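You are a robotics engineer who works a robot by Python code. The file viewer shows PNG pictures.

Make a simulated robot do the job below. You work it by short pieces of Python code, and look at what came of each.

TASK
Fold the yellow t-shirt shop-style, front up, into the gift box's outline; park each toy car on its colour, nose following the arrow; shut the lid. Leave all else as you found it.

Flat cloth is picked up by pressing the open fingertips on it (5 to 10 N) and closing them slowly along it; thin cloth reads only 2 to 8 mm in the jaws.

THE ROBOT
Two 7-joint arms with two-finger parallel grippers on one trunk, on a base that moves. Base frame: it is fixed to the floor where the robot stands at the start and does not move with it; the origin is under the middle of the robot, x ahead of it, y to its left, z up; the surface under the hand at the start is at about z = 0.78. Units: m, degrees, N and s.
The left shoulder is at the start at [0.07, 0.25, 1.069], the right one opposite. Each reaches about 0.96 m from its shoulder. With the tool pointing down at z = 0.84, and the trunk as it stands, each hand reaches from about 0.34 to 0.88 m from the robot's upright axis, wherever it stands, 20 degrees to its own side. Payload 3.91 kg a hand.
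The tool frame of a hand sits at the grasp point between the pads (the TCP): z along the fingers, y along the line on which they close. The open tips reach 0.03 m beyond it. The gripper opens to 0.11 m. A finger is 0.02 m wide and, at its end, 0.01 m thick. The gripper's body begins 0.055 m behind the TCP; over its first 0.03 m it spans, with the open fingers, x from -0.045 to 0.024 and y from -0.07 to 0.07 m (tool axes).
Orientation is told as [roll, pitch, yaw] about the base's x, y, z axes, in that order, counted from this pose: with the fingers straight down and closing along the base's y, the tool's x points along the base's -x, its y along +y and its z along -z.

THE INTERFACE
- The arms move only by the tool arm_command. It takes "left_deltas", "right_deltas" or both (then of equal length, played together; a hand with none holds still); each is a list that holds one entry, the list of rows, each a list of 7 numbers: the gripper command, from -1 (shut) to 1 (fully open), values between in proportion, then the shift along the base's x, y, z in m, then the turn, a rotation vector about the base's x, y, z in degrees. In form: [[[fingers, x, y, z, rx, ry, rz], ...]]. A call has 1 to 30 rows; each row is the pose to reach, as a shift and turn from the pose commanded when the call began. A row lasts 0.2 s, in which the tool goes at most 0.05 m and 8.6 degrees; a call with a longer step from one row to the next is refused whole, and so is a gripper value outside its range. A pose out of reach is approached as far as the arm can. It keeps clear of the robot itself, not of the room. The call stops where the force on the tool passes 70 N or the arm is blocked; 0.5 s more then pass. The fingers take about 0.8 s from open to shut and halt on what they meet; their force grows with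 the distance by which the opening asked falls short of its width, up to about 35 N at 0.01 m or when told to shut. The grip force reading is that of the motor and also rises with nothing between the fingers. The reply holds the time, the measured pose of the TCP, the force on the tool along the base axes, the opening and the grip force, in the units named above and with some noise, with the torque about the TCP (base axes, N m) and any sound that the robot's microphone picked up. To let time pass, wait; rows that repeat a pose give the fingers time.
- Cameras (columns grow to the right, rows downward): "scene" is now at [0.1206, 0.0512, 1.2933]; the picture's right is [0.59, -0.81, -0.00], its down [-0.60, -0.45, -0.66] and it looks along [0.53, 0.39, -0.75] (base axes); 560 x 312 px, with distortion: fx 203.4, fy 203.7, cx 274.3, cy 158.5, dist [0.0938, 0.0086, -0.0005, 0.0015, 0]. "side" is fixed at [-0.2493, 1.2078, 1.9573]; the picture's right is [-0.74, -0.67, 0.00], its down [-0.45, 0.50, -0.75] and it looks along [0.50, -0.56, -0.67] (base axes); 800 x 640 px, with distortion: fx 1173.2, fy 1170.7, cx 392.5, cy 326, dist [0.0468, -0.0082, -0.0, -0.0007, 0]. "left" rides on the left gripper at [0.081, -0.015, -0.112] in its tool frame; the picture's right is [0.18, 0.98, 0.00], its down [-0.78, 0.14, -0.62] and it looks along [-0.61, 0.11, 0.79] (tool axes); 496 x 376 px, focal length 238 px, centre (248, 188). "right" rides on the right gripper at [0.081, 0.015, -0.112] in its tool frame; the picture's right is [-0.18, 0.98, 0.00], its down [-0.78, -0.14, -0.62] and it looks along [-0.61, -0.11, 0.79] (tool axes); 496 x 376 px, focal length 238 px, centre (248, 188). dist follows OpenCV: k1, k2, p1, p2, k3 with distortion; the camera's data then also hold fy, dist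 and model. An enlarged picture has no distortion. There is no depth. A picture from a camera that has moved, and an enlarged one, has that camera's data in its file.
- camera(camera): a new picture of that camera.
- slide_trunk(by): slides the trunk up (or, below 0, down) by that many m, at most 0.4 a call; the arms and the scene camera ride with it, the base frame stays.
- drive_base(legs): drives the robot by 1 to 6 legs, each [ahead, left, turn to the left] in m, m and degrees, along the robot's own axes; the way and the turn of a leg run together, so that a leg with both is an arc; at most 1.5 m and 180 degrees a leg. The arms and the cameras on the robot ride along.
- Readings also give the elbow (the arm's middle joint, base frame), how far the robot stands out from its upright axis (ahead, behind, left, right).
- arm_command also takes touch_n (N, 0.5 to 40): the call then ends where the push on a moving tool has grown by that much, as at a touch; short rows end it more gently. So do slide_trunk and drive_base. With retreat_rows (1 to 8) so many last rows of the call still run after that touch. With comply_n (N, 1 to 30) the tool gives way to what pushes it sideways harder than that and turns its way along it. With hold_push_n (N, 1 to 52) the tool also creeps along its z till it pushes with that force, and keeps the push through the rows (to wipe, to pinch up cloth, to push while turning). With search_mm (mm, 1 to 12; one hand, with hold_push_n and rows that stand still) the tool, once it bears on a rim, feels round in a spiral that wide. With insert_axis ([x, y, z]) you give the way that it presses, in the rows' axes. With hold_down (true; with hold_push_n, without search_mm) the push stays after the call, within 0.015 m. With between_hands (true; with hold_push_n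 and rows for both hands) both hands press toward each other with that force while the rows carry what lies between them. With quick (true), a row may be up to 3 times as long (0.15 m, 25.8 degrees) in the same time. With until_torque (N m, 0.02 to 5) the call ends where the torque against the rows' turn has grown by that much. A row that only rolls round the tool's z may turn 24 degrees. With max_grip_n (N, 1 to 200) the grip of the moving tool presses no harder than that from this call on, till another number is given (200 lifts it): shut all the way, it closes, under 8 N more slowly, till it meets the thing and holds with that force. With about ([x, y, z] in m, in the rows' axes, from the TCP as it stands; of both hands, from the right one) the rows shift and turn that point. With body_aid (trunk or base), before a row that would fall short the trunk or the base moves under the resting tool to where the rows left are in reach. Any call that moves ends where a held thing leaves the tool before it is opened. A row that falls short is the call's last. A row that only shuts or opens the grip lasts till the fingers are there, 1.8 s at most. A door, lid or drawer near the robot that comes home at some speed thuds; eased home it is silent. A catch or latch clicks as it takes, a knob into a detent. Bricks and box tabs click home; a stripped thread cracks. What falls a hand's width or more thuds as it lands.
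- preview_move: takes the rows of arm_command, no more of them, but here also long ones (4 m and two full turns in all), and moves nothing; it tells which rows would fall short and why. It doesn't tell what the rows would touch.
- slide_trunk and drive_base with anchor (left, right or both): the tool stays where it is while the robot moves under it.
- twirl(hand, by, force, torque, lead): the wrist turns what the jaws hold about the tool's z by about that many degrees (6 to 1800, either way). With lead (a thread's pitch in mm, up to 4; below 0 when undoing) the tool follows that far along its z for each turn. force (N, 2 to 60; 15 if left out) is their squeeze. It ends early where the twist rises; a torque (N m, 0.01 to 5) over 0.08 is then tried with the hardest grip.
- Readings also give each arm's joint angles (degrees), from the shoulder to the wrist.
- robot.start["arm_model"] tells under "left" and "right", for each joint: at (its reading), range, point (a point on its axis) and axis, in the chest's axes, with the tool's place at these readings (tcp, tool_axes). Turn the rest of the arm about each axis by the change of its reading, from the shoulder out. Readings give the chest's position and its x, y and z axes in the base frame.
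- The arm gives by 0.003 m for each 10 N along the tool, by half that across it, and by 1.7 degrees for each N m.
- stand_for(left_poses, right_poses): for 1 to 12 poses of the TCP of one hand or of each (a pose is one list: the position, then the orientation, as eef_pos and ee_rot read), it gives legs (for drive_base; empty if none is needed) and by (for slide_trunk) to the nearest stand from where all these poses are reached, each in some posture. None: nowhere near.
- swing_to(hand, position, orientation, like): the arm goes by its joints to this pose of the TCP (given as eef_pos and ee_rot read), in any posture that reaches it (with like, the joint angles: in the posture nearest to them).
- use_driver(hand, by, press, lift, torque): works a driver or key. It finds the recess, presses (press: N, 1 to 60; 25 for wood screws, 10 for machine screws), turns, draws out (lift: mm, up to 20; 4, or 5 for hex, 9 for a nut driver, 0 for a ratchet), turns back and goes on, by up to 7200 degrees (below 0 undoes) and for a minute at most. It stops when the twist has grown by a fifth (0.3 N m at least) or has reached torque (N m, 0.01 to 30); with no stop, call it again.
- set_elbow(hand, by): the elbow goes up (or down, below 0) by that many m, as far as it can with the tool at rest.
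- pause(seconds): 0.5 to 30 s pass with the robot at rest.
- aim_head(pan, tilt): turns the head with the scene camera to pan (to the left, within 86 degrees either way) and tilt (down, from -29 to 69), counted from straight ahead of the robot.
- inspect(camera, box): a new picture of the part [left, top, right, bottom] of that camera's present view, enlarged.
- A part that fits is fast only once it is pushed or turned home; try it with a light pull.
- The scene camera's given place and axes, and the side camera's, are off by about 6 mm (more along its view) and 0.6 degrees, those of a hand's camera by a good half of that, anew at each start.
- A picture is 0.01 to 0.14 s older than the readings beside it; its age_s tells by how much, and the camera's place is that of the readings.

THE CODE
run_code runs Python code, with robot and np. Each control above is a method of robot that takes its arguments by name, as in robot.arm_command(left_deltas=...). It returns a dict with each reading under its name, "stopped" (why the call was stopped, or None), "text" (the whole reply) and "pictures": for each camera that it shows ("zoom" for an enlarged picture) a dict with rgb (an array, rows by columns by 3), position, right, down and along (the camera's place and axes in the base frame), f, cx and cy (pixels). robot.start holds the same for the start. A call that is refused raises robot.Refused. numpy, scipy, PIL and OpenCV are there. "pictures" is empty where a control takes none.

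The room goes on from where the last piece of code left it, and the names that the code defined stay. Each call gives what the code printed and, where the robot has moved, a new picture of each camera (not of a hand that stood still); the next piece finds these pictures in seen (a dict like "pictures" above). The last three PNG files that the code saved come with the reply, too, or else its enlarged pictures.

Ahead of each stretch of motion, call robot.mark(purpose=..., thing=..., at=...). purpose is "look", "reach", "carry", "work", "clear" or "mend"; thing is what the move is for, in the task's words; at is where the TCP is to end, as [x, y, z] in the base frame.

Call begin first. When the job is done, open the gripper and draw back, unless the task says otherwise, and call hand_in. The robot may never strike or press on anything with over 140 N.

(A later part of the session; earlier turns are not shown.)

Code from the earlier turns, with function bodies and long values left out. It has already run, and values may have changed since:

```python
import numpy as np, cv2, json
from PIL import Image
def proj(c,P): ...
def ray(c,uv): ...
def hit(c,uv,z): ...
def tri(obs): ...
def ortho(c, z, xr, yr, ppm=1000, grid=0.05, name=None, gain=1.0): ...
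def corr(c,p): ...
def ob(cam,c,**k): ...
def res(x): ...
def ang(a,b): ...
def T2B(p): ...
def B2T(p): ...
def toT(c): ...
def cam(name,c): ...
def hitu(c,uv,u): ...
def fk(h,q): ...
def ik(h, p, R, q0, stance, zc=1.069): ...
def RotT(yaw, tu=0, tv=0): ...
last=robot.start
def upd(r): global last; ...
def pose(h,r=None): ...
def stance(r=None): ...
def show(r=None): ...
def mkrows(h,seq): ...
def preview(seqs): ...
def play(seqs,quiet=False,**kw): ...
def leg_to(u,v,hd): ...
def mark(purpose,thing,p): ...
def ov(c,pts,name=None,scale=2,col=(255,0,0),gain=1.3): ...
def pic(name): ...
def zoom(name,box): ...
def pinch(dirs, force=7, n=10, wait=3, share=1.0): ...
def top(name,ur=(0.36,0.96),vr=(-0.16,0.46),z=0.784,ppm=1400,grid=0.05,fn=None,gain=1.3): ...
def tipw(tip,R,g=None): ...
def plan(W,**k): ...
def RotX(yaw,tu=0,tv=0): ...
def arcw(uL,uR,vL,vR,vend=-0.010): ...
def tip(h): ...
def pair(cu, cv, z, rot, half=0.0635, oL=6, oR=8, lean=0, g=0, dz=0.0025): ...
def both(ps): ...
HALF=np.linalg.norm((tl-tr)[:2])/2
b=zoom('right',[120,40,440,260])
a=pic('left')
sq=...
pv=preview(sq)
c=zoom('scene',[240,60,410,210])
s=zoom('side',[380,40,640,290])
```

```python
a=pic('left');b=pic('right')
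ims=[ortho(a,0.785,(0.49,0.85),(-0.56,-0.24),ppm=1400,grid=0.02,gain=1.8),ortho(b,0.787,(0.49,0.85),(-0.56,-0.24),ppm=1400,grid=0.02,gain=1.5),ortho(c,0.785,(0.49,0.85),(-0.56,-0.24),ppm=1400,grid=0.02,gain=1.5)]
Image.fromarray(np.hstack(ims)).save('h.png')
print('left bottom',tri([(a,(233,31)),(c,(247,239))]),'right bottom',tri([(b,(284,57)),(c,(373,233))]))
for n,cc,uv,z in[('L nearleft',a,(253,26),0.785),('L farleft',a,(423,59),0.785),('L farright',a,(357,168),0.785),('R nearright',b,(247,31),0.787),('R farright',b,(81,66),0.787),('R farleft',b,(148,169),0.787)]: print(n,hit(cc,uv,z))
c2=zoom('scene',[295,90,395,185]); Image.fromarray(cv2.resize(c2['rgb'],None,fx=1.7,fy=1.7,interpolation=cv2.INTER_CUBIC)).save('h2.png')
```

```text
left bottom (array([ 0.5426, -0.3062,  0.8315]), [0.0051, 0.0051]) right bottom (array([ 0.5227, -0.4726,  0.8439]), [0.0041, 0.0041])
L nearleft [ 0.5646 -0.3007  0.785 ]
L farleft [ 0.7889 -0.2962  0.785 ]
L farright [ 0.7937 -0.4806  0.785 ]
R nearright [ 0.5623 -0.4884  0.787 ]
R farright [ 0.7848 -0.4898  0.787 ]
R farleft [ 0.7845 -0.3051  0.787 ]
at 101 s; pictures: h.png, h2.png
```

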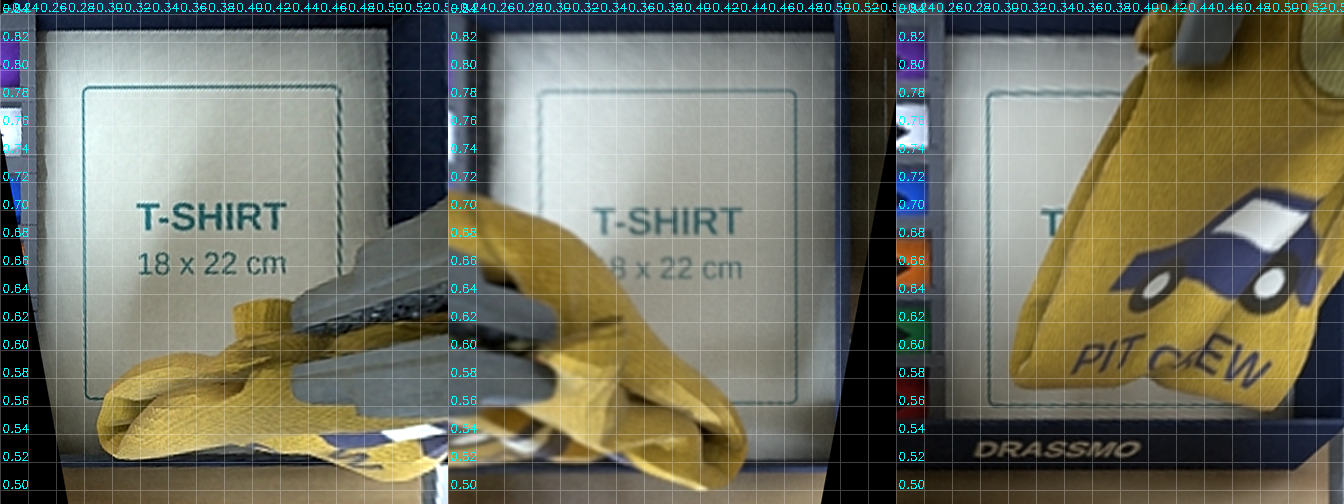

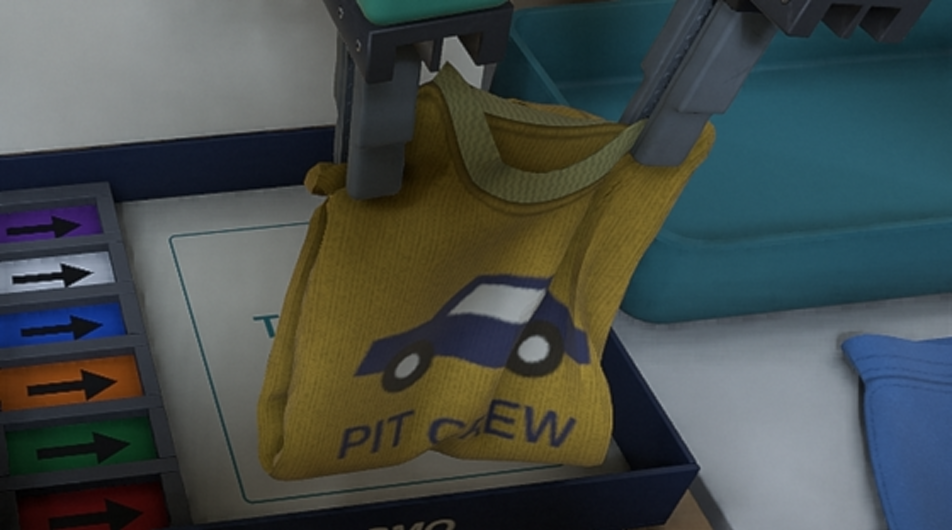

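```python
H2=HALF+0.001
sq=plan(both([pair(0.586,-0.408,0.988,90,H2),pair(0.594,-0.410,0.948,90,H2),pair(0.618,-0.408,0.917,90,H2),pair(0.662,-0.403,0.872,90,H2),pair(0.698,-0.398,0.832,90,H2),pair(0.714,-0.396,0.814,90,H2)]),step=0.015,rstep=4.5)
pv=preview(sq);print(len(sq['left']),pv)
assert 'every row' in pv
mark('carry','yellow t-shirt',pair(0.722,-0.396,0.795,90)[0][0])
play(sq)
def boxviews(z=0.792):
    a=pic('left');b=pic('right');c=zoom('scene',[240,100,400,205])
    ims=[ortho(x,z,(0.49,0.85),(-0.56,-0.24),ppm=1400,grid=0.02,gain=1.7) for x in(a,b,c)]
    Image.fromarray(np.hstack(ims)).save('h.png')
    Image.fromarray(cv2.resize(c['rgb'],None,fx=1.7,fy=1.7,interpolation=cv2.INTER_CUBIC)).save('h2.png')
    s=zoom('side',[340,90,590,290]); Image.fromarray(s['rgb']).save('h3.png')
    return a,b,c,s
a,b,c,s=boxviews()
```

```text
18 every row is in reach
t 107.9 stopped: None stance [ 0.072 -0.152 -7.9  ] chest z 1.0696
  left tcp [ 0.7138 -0.3288  0.8441] z [-0.   -0.1  -0.99] y [ 1. -0.  0.] F [-0.8 -0.3  0.1] gap 0.0076 grip 11.0 q [93.8, 3.0, -101.7, 67.4, 99.8, -75.2, -19.4]
  right tcp [ 0.7146 -0.4641  0.8462] z [-0.    0.14 -0.99] y [-1.   -0.01  0.  ] F [-0.2  0.2  0.2] gap 0.0041 grip 34.7 q [80.1, 38.2, -78.9, 82.1, 87.8, -89.2, -55.0]
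  | left joints allow a turn about the tool's z of: [150.0, -210.0]
  | right joints allow a turn about the tool's z of: [220.0, -110.0]
at 109 s; pictures: scene, right, left, side, h.png, h2.png, h3.png
```

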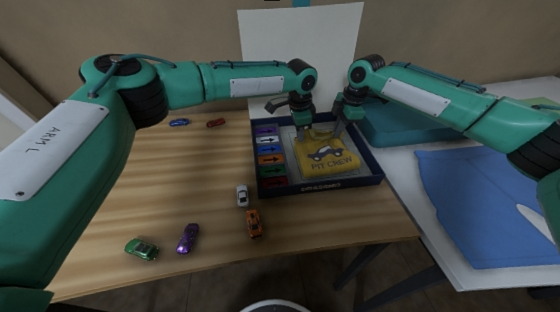

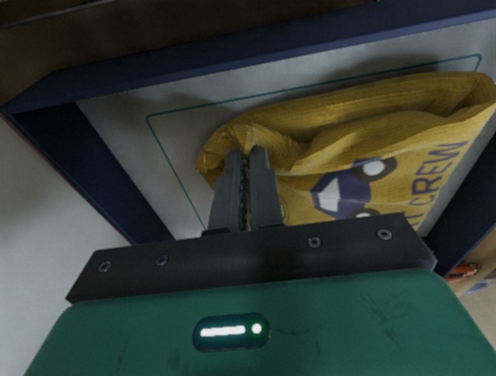

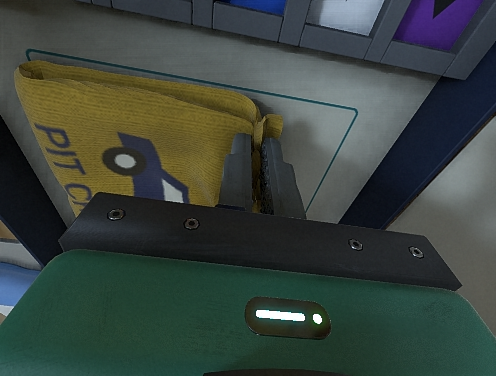

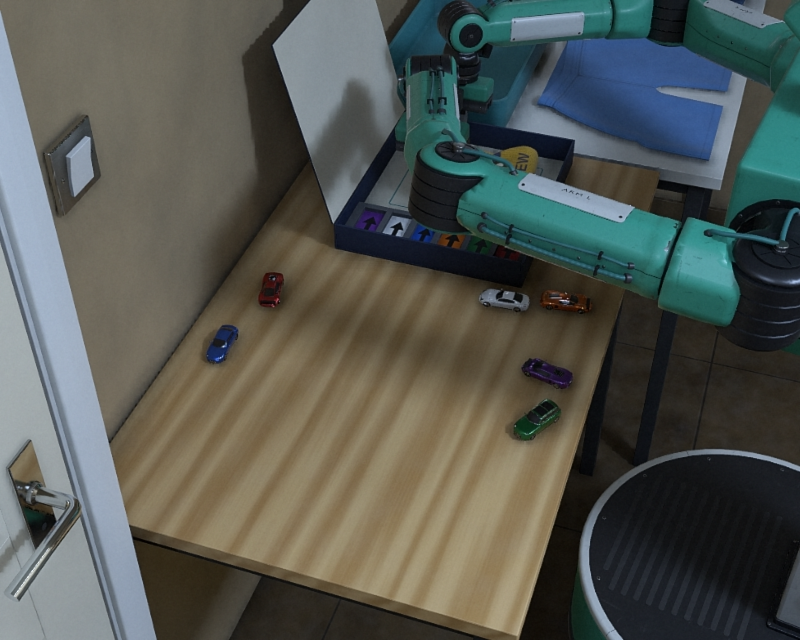

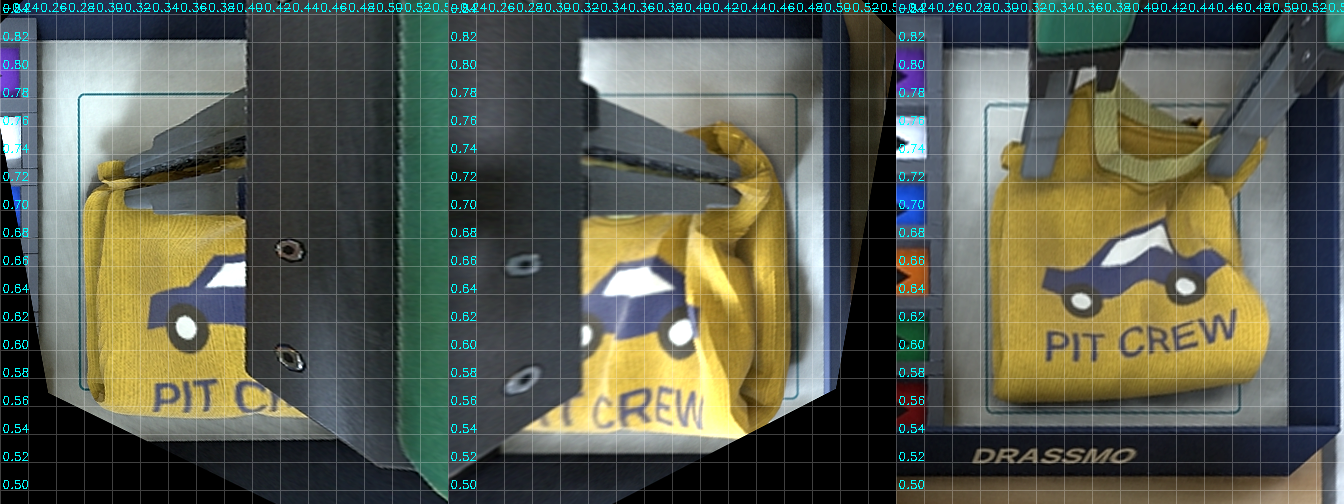

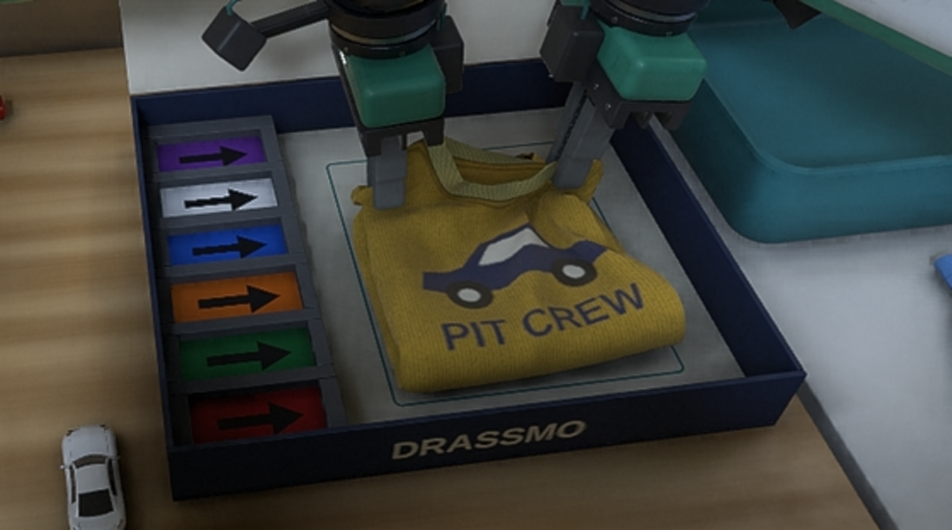

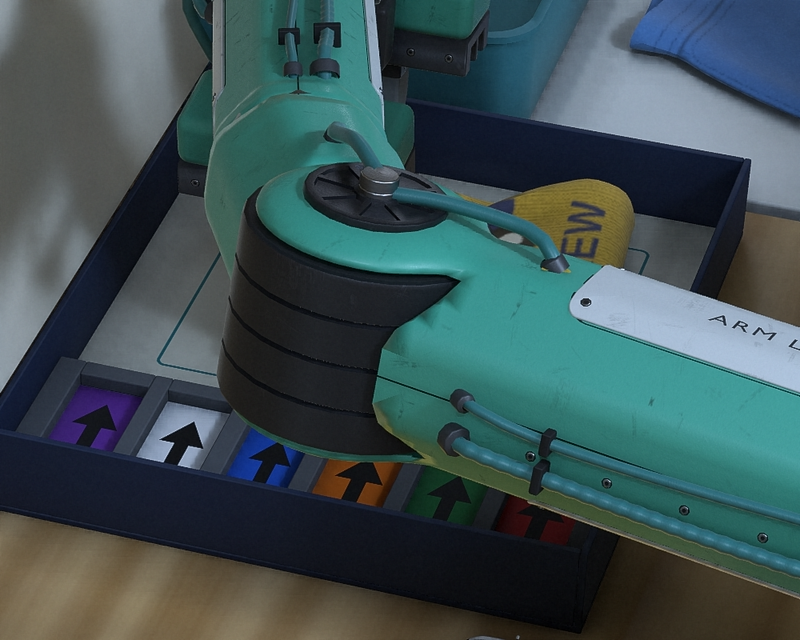

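```python
mark('carry','yellow t-shirt',pair(0.7225,-0.398,0.792,90)[0][0])
play(both([pair(0.719,-0.397,0.811,90,H2,lean=1),pair(0.7225,-0.398,0.805,90,H2,lean=2)]+[pair(0.7225,-0.398,z,90,H2,lean=3) for z in(0.799,0.795,0.791,0.787)]),touch_n=2.5)
seqs={}
for h in('left','right'):
    p,R=pose(h); g0=last[h+'_finger_gap']
    gs=[0,0]+list(np.linspace(0.014,0.043,8))+[0.043]
    seqs[h]=[(p+np.array([1.,0,0])*max(0,g-g0)/2,R,g) for g in gs]
mark('work','yellow t-shirt',seqs['left'][-1][0])
play(seqs,hold_push_n=3)
a,b,c,s=boxviews()
```

```text
t 110.4 stopped: stopped in row 5 (right hand): the force on the tool changed by as much as was asked; the commanded pose now lies on the row's line, as far along as the tool got stance [ 0.072 -0.152 -7.9  ] chest z 1.0694
  left tcp [ 0.7242 -0.3319  0.8292] z [-0.05 -0.1  -0.99] y [ 1.    0.   -0.05] F [-1.  -0.3  0.7] gap 0.0076 grip 11.9 q [91.5, 1.3, -101.0, 61.9, 101.3, -76.6, -23.0]
  right tcp [ 0.7242 -0.4656  0.8332] z [-0.05  0.14 -0.99] y [-1.    0.    0.05] F [-0.2  0.6  1.4] gap 0.0041 grip 34.9 q [79.4, 36.0, -79.2, 77.3, 88.8, -90.3, -57.0]
  | left joints allow a turn about the tool's z of: [140.0, -200.0]
  | right joints allow a turn about the tool's z of: [230.0, -110.0]
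  | stopped in row 5 (right hand): the force on the tool changed by as much as was asked; the commanded pose now lies on the row's line, as far along as the tool got
t 113.1 stopped: None stance [ 0.072 -0.152 -7.9  ] chest z 1.0695
  left tcp [ 0.7411 -0.3326  0.8219] z [-0.05 -0.1  -0.99] y [ 1.    0.   -0.05] F [-1.   0.2  1.7] gap 0.043 grip 0.5 q [90.3, -0.2, -100.6, 56.8, 101.0, -77.2, -26.4]
  right tcp [ 0.7429 -0.4648  0.8285] z [-0.05  0.14 -0.99] y [-1.    0.    0.05] F [-0.8  0.1  0.7] gap 0.043 grip 0.7 q [79.5, 33.2, -79.1, 71.9, 88.5, -90.5, -59.6]
  | left joints allow a turn about the tool's z of: [140.0, -200.0]
  | right joints allow a turn about the tool's z of: [230.0, -110.0]
at 113 s; pictures: scene, right, left, side, h.png, h2.png, h3.png
```

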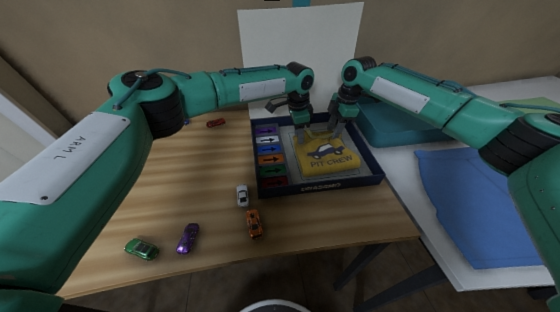

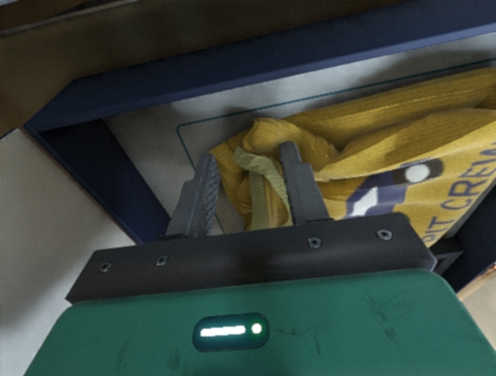

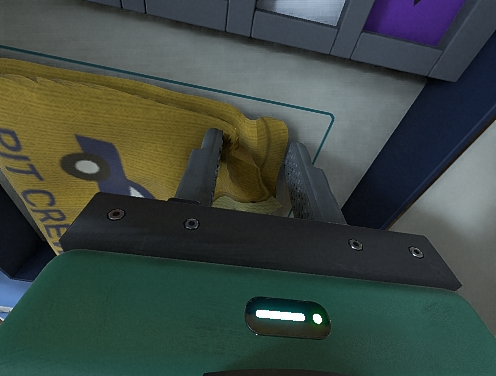

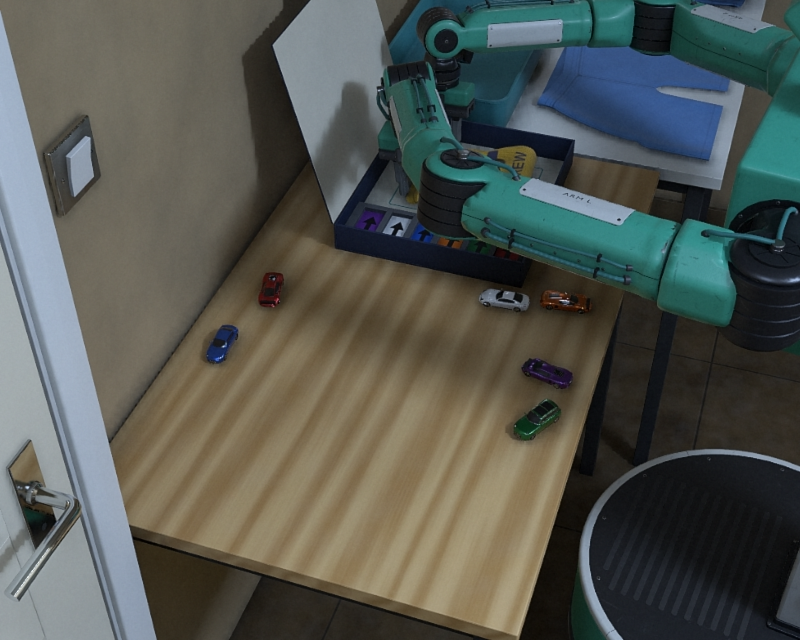

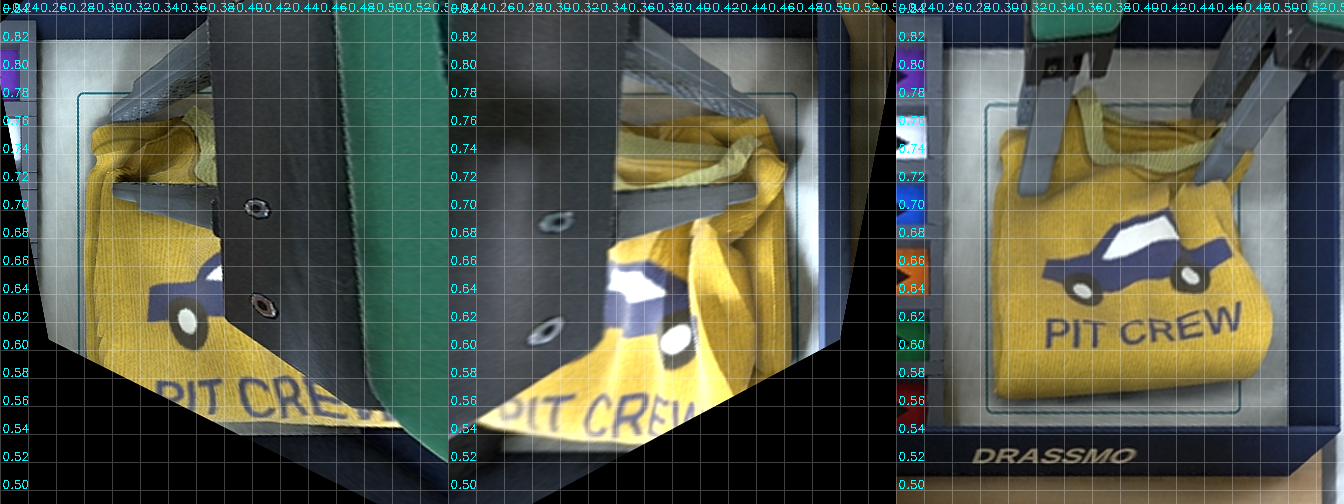

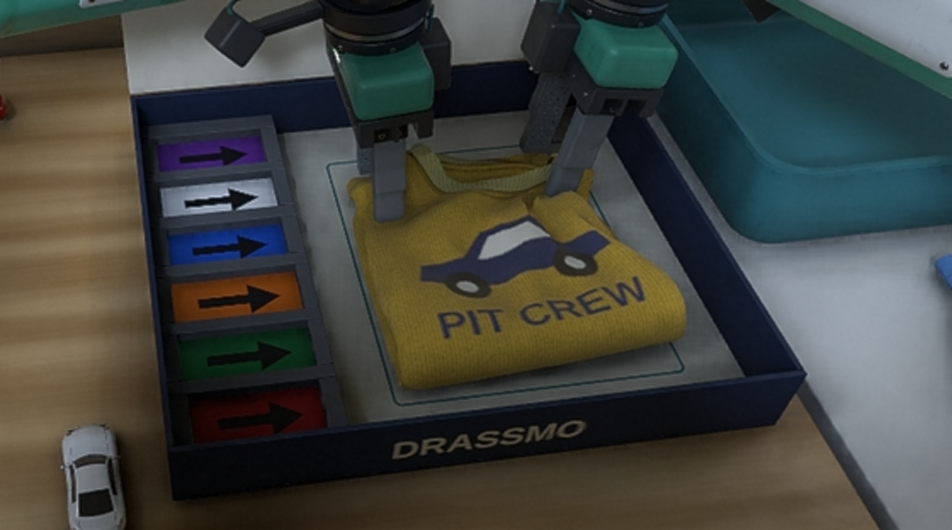

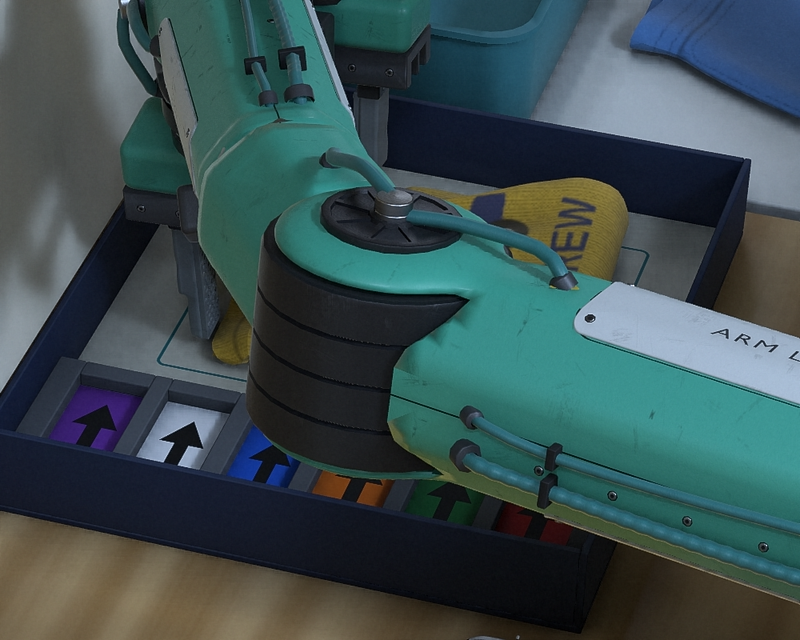

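```python
ps=[pair(0.742,-0.398,0.800,90,H2,lean=0,g=0.043,dz=0.005),pair(0.765,-0.398,0.804,90,H2,lean=-8,g=0.035,dz=0.004),pair(0.784,-0.398,0.808,90,H2,lean=-14,g=0.025,dz=0.004),
    pair(0.781,-0.398,0.835,90,H2,lean=-14,g=0.025),pair(0.745,-0.398,0.89,90,H2+0.015,lean=-6,g=0.025)]
sq=plan(both(ps),step=0.016,rstep=5)
pv=preview(sq);print(len(sq['left']),pv)
assert 'every row' in pv
mark('clear','yellow t-shirt',sq['left'][-1][0])
play(sq)
a,b,c,s=boxviews()
```

```text
11 every row is in reach
t 115.8 stopped: None stance [ 0.072 -0.152 -7.9  ] chest z 1.0691
  left tcp [ 0.7422 -0.3157  0.9196] z [ 0.1  -0.11 -0.99] y [0.99 0.   0.1 ] F [0.2 0.4 0. ] gap 0.025 grip 0.1 q [99.3, 4.9, -98.7, 67.6, 98.1, -78.3, -20.4]
  right tcp [ 0.7427 -0.4813  0.9216] z [ 0.1   0.14 -0.99] y [-0.99  0.   -0.1 ] F [ 0.1 -0.1 -0.7] gap 0.0248 grip 0.1 q [85.4, 38.2, -75.9, 79.4, 87.6, -90.9, -57.5]
  | left joints allow a turn about the tool's z of: [150.0, -210.0]
  | right joints allow a turn about the tool's z of: [230.0, -110.0]
at 116 s; pictures: scene, right, left, side, h.png, h2.png, h3.png
```

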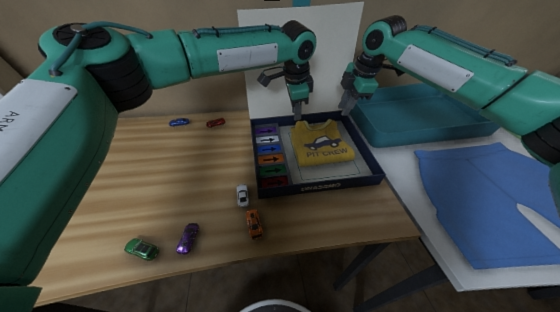

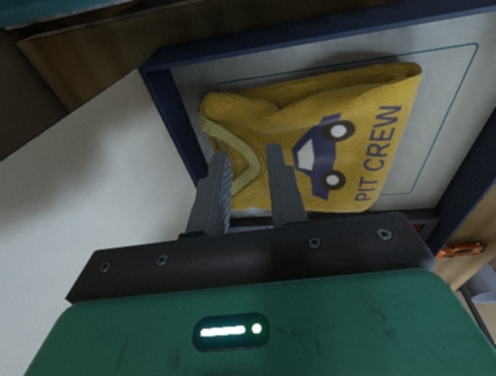

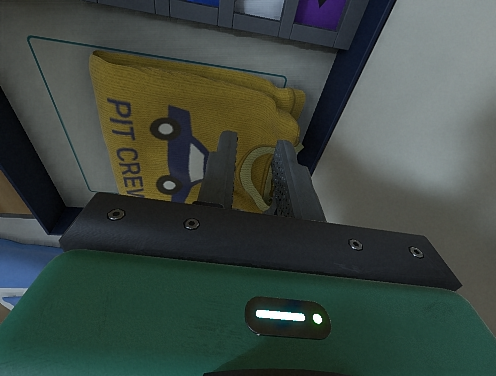

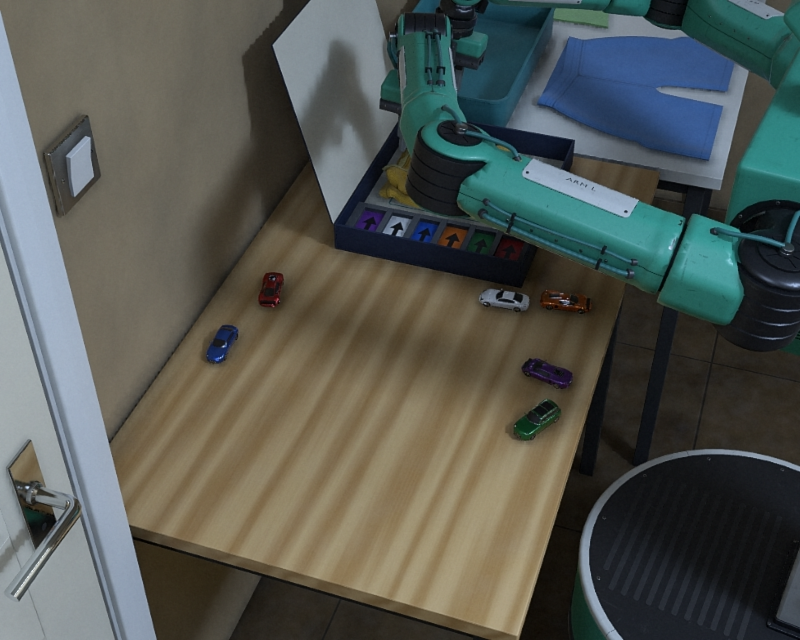

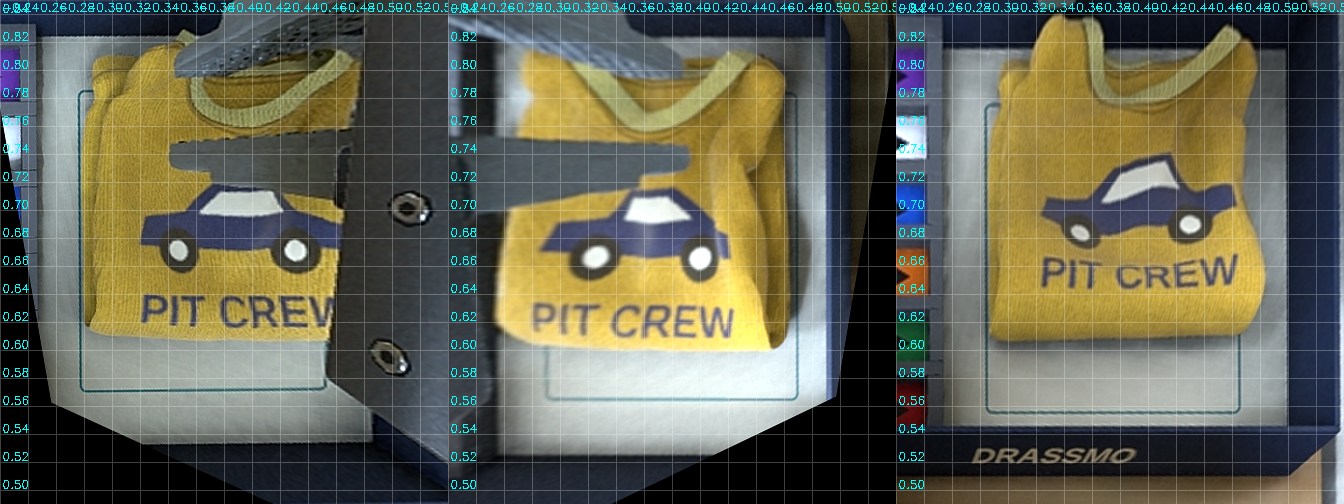

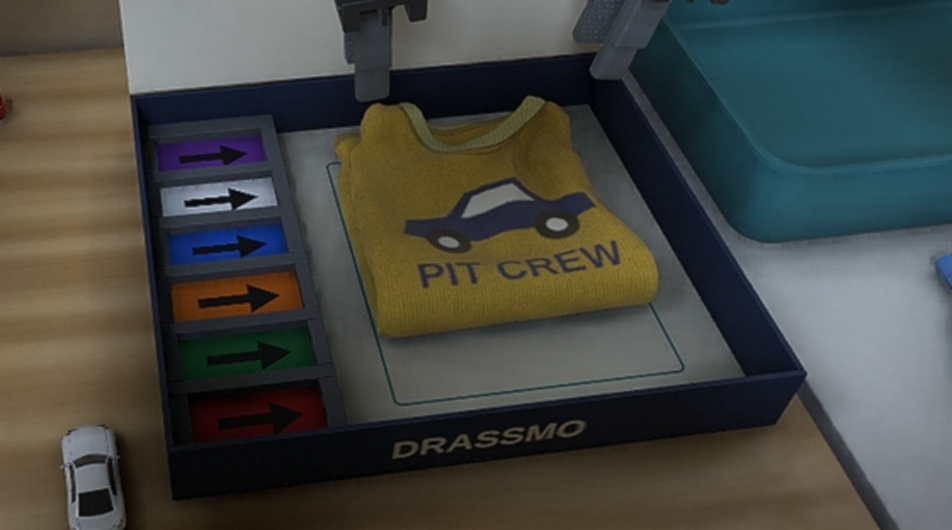

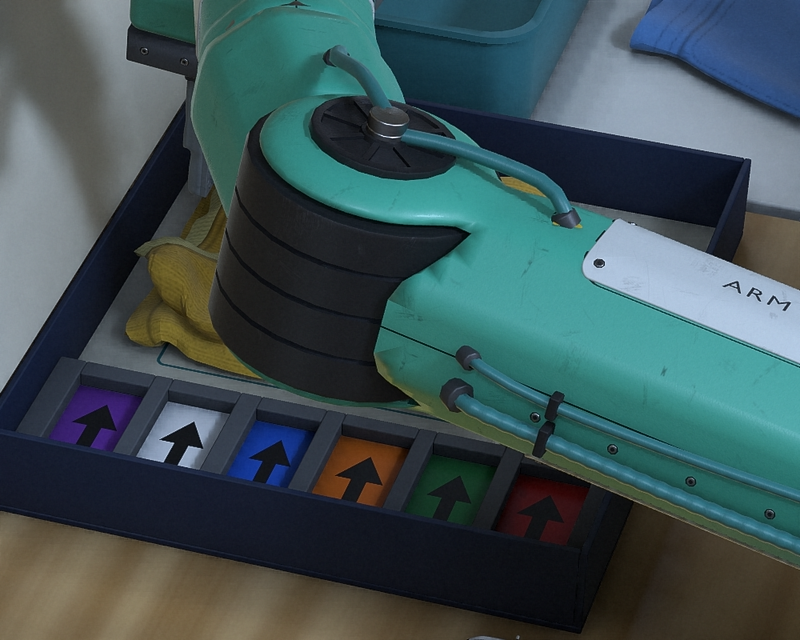

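```python
a=zoom('left',[80,35,330,220]); b=zoom('right',[180,45,440,230]); c=zoom('scene',[280,108,370,175]); s=zoom('side',[365,135,465,215])
Image.fromarray(np.hstack([cv2.resize(a['rgb'],None,fx=1.4,fy=1.4),cv2.resize(b['rgb'],None,fx=1.4,fy=1.4)])).save('h.png')
Image.fromarray(c['rgb']).save('h2.png'); Image.fromarray(s['rgb']).save('h3.png')
```

```text
at 116 s; pictures: h.png, h2.png, h3.png
```

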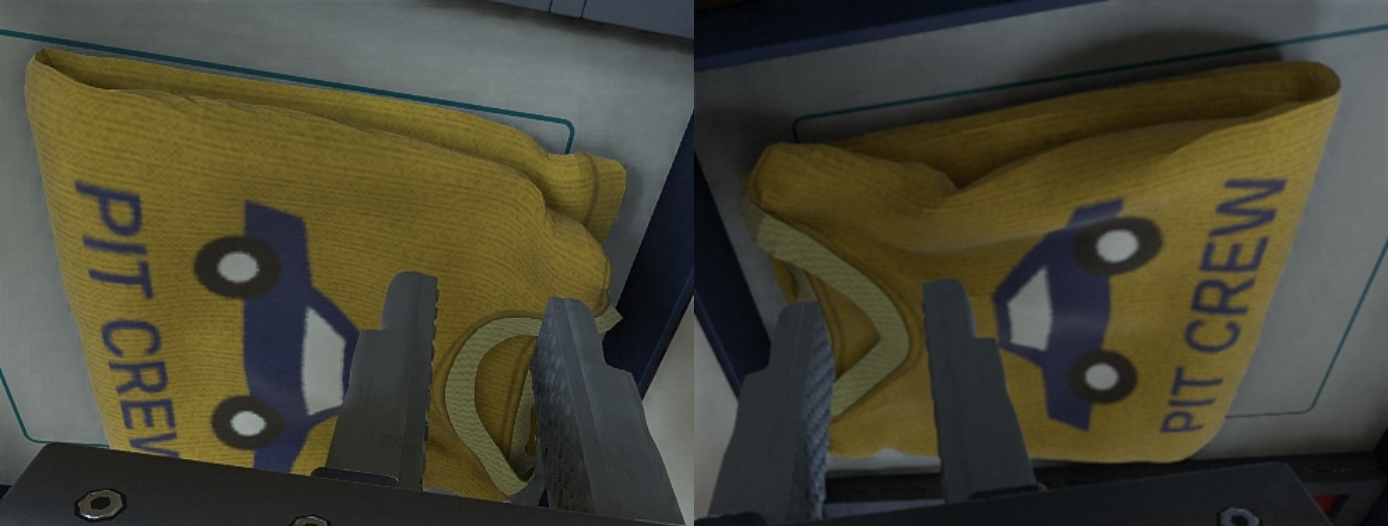

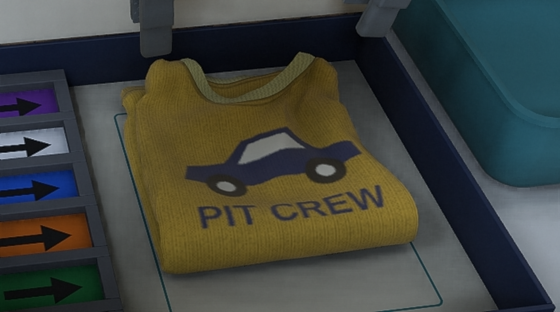

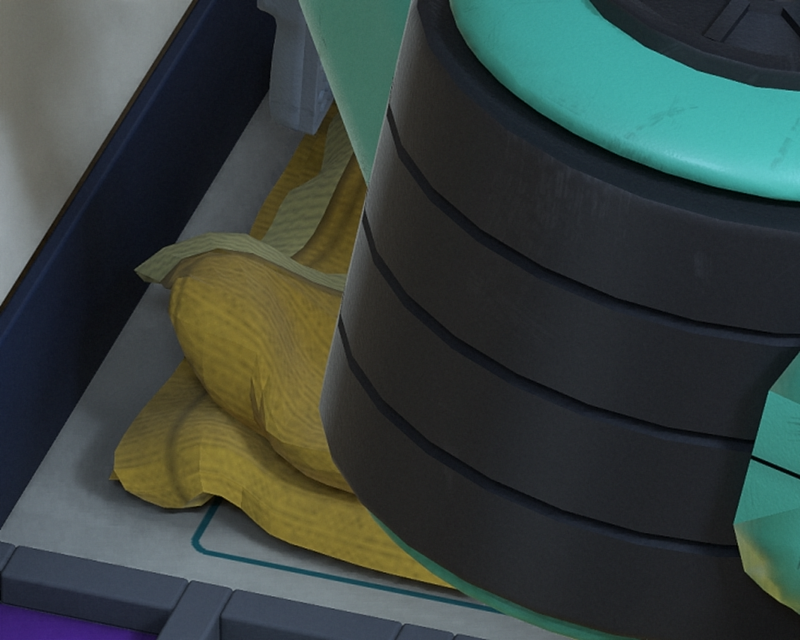

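```python
A_=lambda x,y:(x/1.4,y/1.4); B_=lambda x,y:((x-694)/1.4,y/1.4)
for n,o in {'L wheel':[(a,A_(238,266)),(b,B_(1102,376)),(c,(226,186))],'R wheel':[(a,A_(248,423)),(b,B_(1118,245)),(c,(325,170))],
 'P':[(a,A_(77,182)),(b,B_(1162,432)),(c,(203,227))],'W':[(b,B_(1285,180)),(c,(380,205))],'L collar tip':[(a,A_(621,317)),(s,(136,270))],
 'neck':[(a,A_(447,400)),(b,B_(908,345)),(c,(240,105))],'car R end':[(b,B_(1122,199)),(c,(361,152))],'hem L':[(a,A_(625,165)),(s,(113,478))]}.items():
    print(n,tri(o))
print('left cam: fold',hit(a,A_(27,75),0.795),'hem',hit(a,A_(625,165),0.788),'outline far left',hit(a,A_(575,121),0.785),'left edge',hit(a,A_(300,88),0.788))
print('right cam: fold',hit(b,B_(1340,88),0.805),'hem',hit(b,B_(742,185),0.79),'outline far right',hit(b,B_(793,119),0.787),'right edge',hit(b,B_(1150,74),0.79))
```

```text
L wheel (array([ 0.6713, -0.3622,  0.8058]), [0.0044, 0.0028, 0.0039])
R wheel (array([ 0.6718, -0.4358,  0.811 ]), [0.0042, 0.0031, 0.0034])
P (array([ 0.6333, -0.3319,  0.8137]), [0.004, 0.0088, 0.0075])
W (array([ 0.6228, -0.4588,  0.8217]), [0.0006, 0.0006])
L collar tip (array([ 0.811, -0.349,  0.825]), [0.0019, 0.0019])
neck (array([ 0.753 , -0.3993,  0.816 ]), [0.006, 0.0019, 0.0059])
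car R end (array([ 0.6723, -0.4619,  0.8257]), [0.0015, 0.0015])
hem L (array([ 0.8005, -0.3027,  0.8048]), [0.0022, 0.0022])
left cam: fold [ 0.6148 -0.3073  0.795 ] hem [ 0.8096 -0.309   0.788 ] outline far left [ 0.7876 -0.2979  0.785 ] left edge [ 0.6942 -0.3007  0.788 ]
right cam: fold [ 0.6072 -0.4777  0.805 ] hem [ 0.8105 -0.4651  0.79  ] outline far right [ 0.7839 -0.4863  0.787 ] right edge [ 0.6602 -0.4844  0.79  ]
at 116 s; pictures: none, as the robot has not moved
```

```python
HP=0.060
kw=dict(oL=5,oR=7,lean=1.5,dz=0.004)
sq=plan(both([pair(0.742,-0.397,0.86,90,HP+0.005,g=0.09,**kw),pair(0.744,-0.397,0.83,90,HP,g=0.095,**kw),pair(0.744,-0.397,0.812,90,HP,g=0.095,**kw)]),step=0.02)
pv=preview(sq);print(pv); assert 'every row' in pv
mark('mend','yellow t-shirt',pair(0.707,-0.397,0.795,90,HP,**kw)[0][0])
play(sq,quiet=True)
play(both([pair(0.744,-0.397,z,90,HP,g=0.095,**kw) for z in(0.806,0.801,0.797,0.793,0.789)]),touch_n=3)
seqs={}
for h in('left','right'):
    p,R=pose(h)
    seqs[h]=[(p,R,0.095)]*5+[(p+(-(g-0.095)/2,0,0),R,g) for g in(0.10,0.105,0.11)]+[(p+(-0.0075-d,0,0),R,0.11) for d in np.linspace(0,0.029,7)[1:]]
play(seqs,hold_push_n=4)
a,b,c,s=boxviews()
```

```text
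every row is in reach
t 119.5 stopped: stopped in row 5 (right hand): the force on the tool changed by as much as was asked; the commanded pose now lies on the row's line, as far along as the tool got stance [ 0.072 -0.152 -7.9  ] chest z 1.07
  left tcp [ 0.7445 -0.334   0.825 ] z [-0.03 -0.09 -1.  ] y [ 1.   -0.   -0.03] F [-0.2  0.1  2.3] gap 0.0952 grip 0.1 q [90.7, -0.9, -100.9, 56.0, 100.3, -77.4, -26.7]
  right tcp [ 0.7458 -0.4606  0.8288] z [-0.03  0.12 -0.99] y [-1.    0.    0.03] F [-0.2  0.5  2.4] gap 0.0952 grip 0.1 q [79.5, 32.8, -79.2, 72.7, 86.5, -89.9, -58.6]
  | left joints allow a turn about the tool's z of: [140.0, -200.0]
  | right joints allow a turn about the tool's z of: [230.0, -110.0]
  | stopped in row 5 (right hand): the force on the tool changed by as much as was asked; the commanded pose now lies on the row's line, as far along as the tool got
t 122.8 stopped: None stance [ 0.072 -0.152 -7.9  ] chest z 1.0701
  left tcp [ 0.7087 -0.3343  0.8228] z [-0.03 -0.09 -1.  ] y [ 1.   -0.   -0.03] F [1.3 0.3 3.6] gap 0.11 grip 0.0 q [91.0, 1.7, -100.8, 65.4, 98.5, -76.3, -19.8]
  right tcp [ 0.7097 -0.4603  0.8278] z [-0.02  0.12 -0.99] y [-1.   -0.    0.02] F [1.5 0.7 3.4] gap 0.1096 grip 0.0 q [78.0, 37.6, -78.5, 82.1, 86.1, -89.6, -54.2]
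  | left joints allow a turn about the tool's z of: [150.0, -190.0]
  | right joints allow a turn about the tool's z of: [220.0, -110.0]
at 123 s; pictures: scene, right, left, side, h.png, h2.png, h3.png
```

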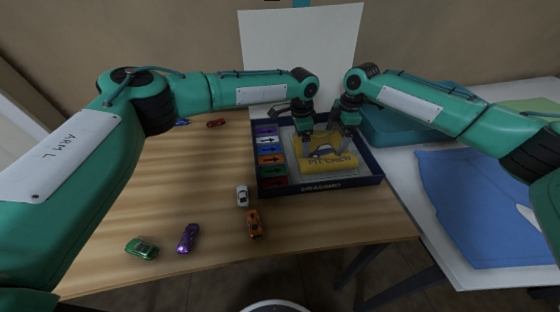

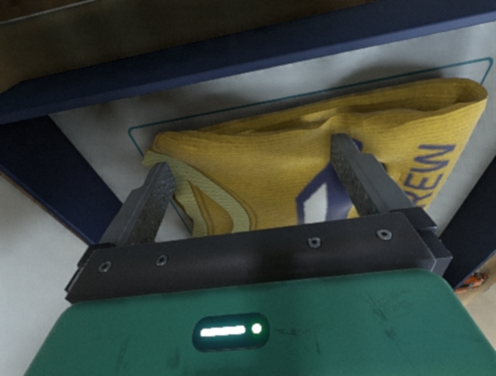

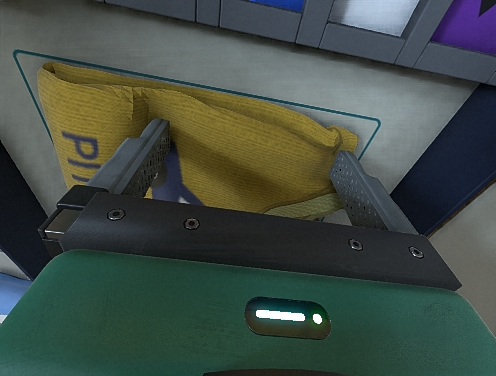

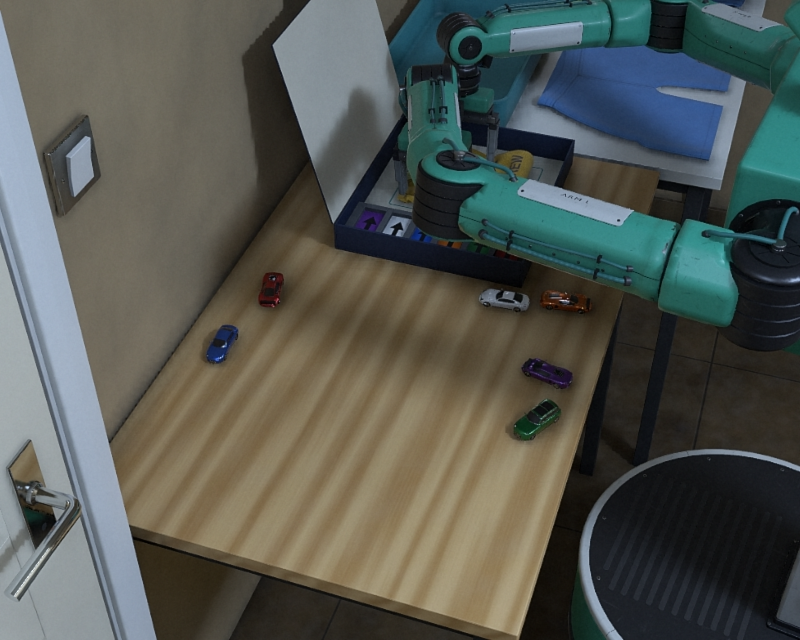

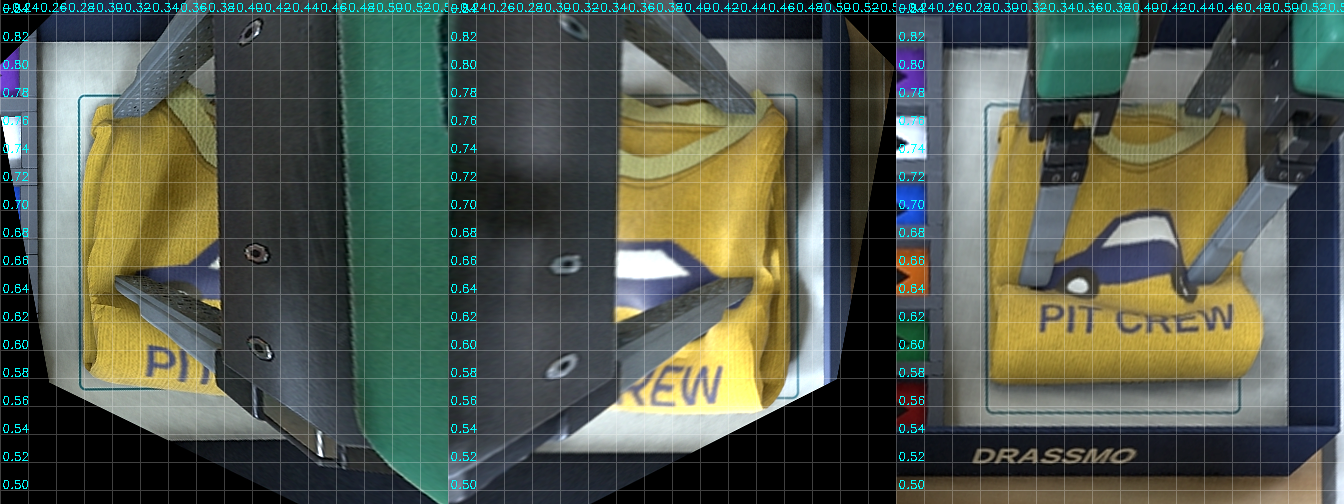

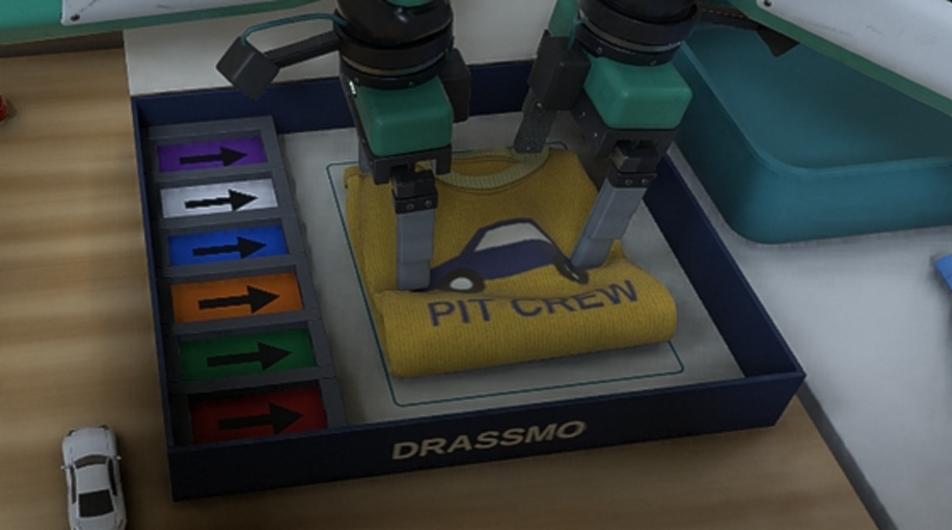

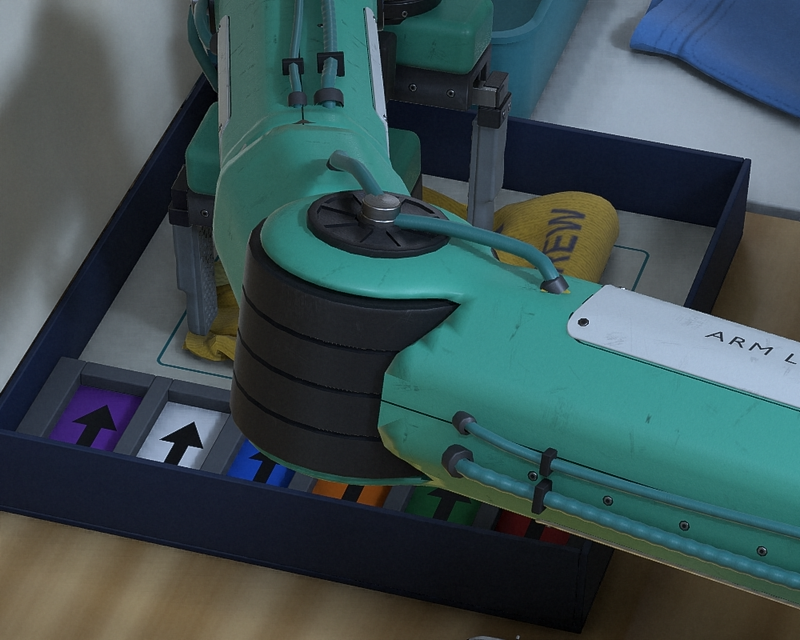

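```python
sq=plan(both([pair(0.707,-0.397,0.825,90,HP,g=0.11,**kw),pair(0.685,-0.397,0.865,90,HP+0.004,g=0.09,**kw),pair(0.655,-0.397,0.885,90,HP+0.006,g=0.06,**kw)]),step=0.02)
mark('clear','yellow t-shirt',sq['left'][-1][0])
play(sq)
a,b,c,s=boxviews()
```

```text
t 124.9 stopped: None stance [ 0.072 -0.152 -7.9  ] chest z 1.0696
  left tcp [ 0.6554 -0.3287  0.914 ] z [-0.03 -0.09 -1.  ] y [ 1.    0.   -0.03] F [-0.6 -0.1 -0.1] gap 0.0598 grip 0.0 q [99.1, 5.6, -97.2, 78.4, 102.5, -80.8, -10.6]
  right tcp [ 0.6546 -0.4667  0.9173] z [-0.03  0.12 -0.99] y [-1.    0.    0.03] F [-0.6  0.5 -0.1] gap 0.0598 grip 0.0 q [83.6, 44.0, -75.0, 94.3, 92.1, -97.5, -47.3]
  | left joints allow a turn about the tool's z of: [160.0, -190.0]
  | right joints allow a turn about the tool's z of: [220.0, -120.0]
at 125 s; pictures: scene, right, left, side, h.png, h2.png, h3.png
```

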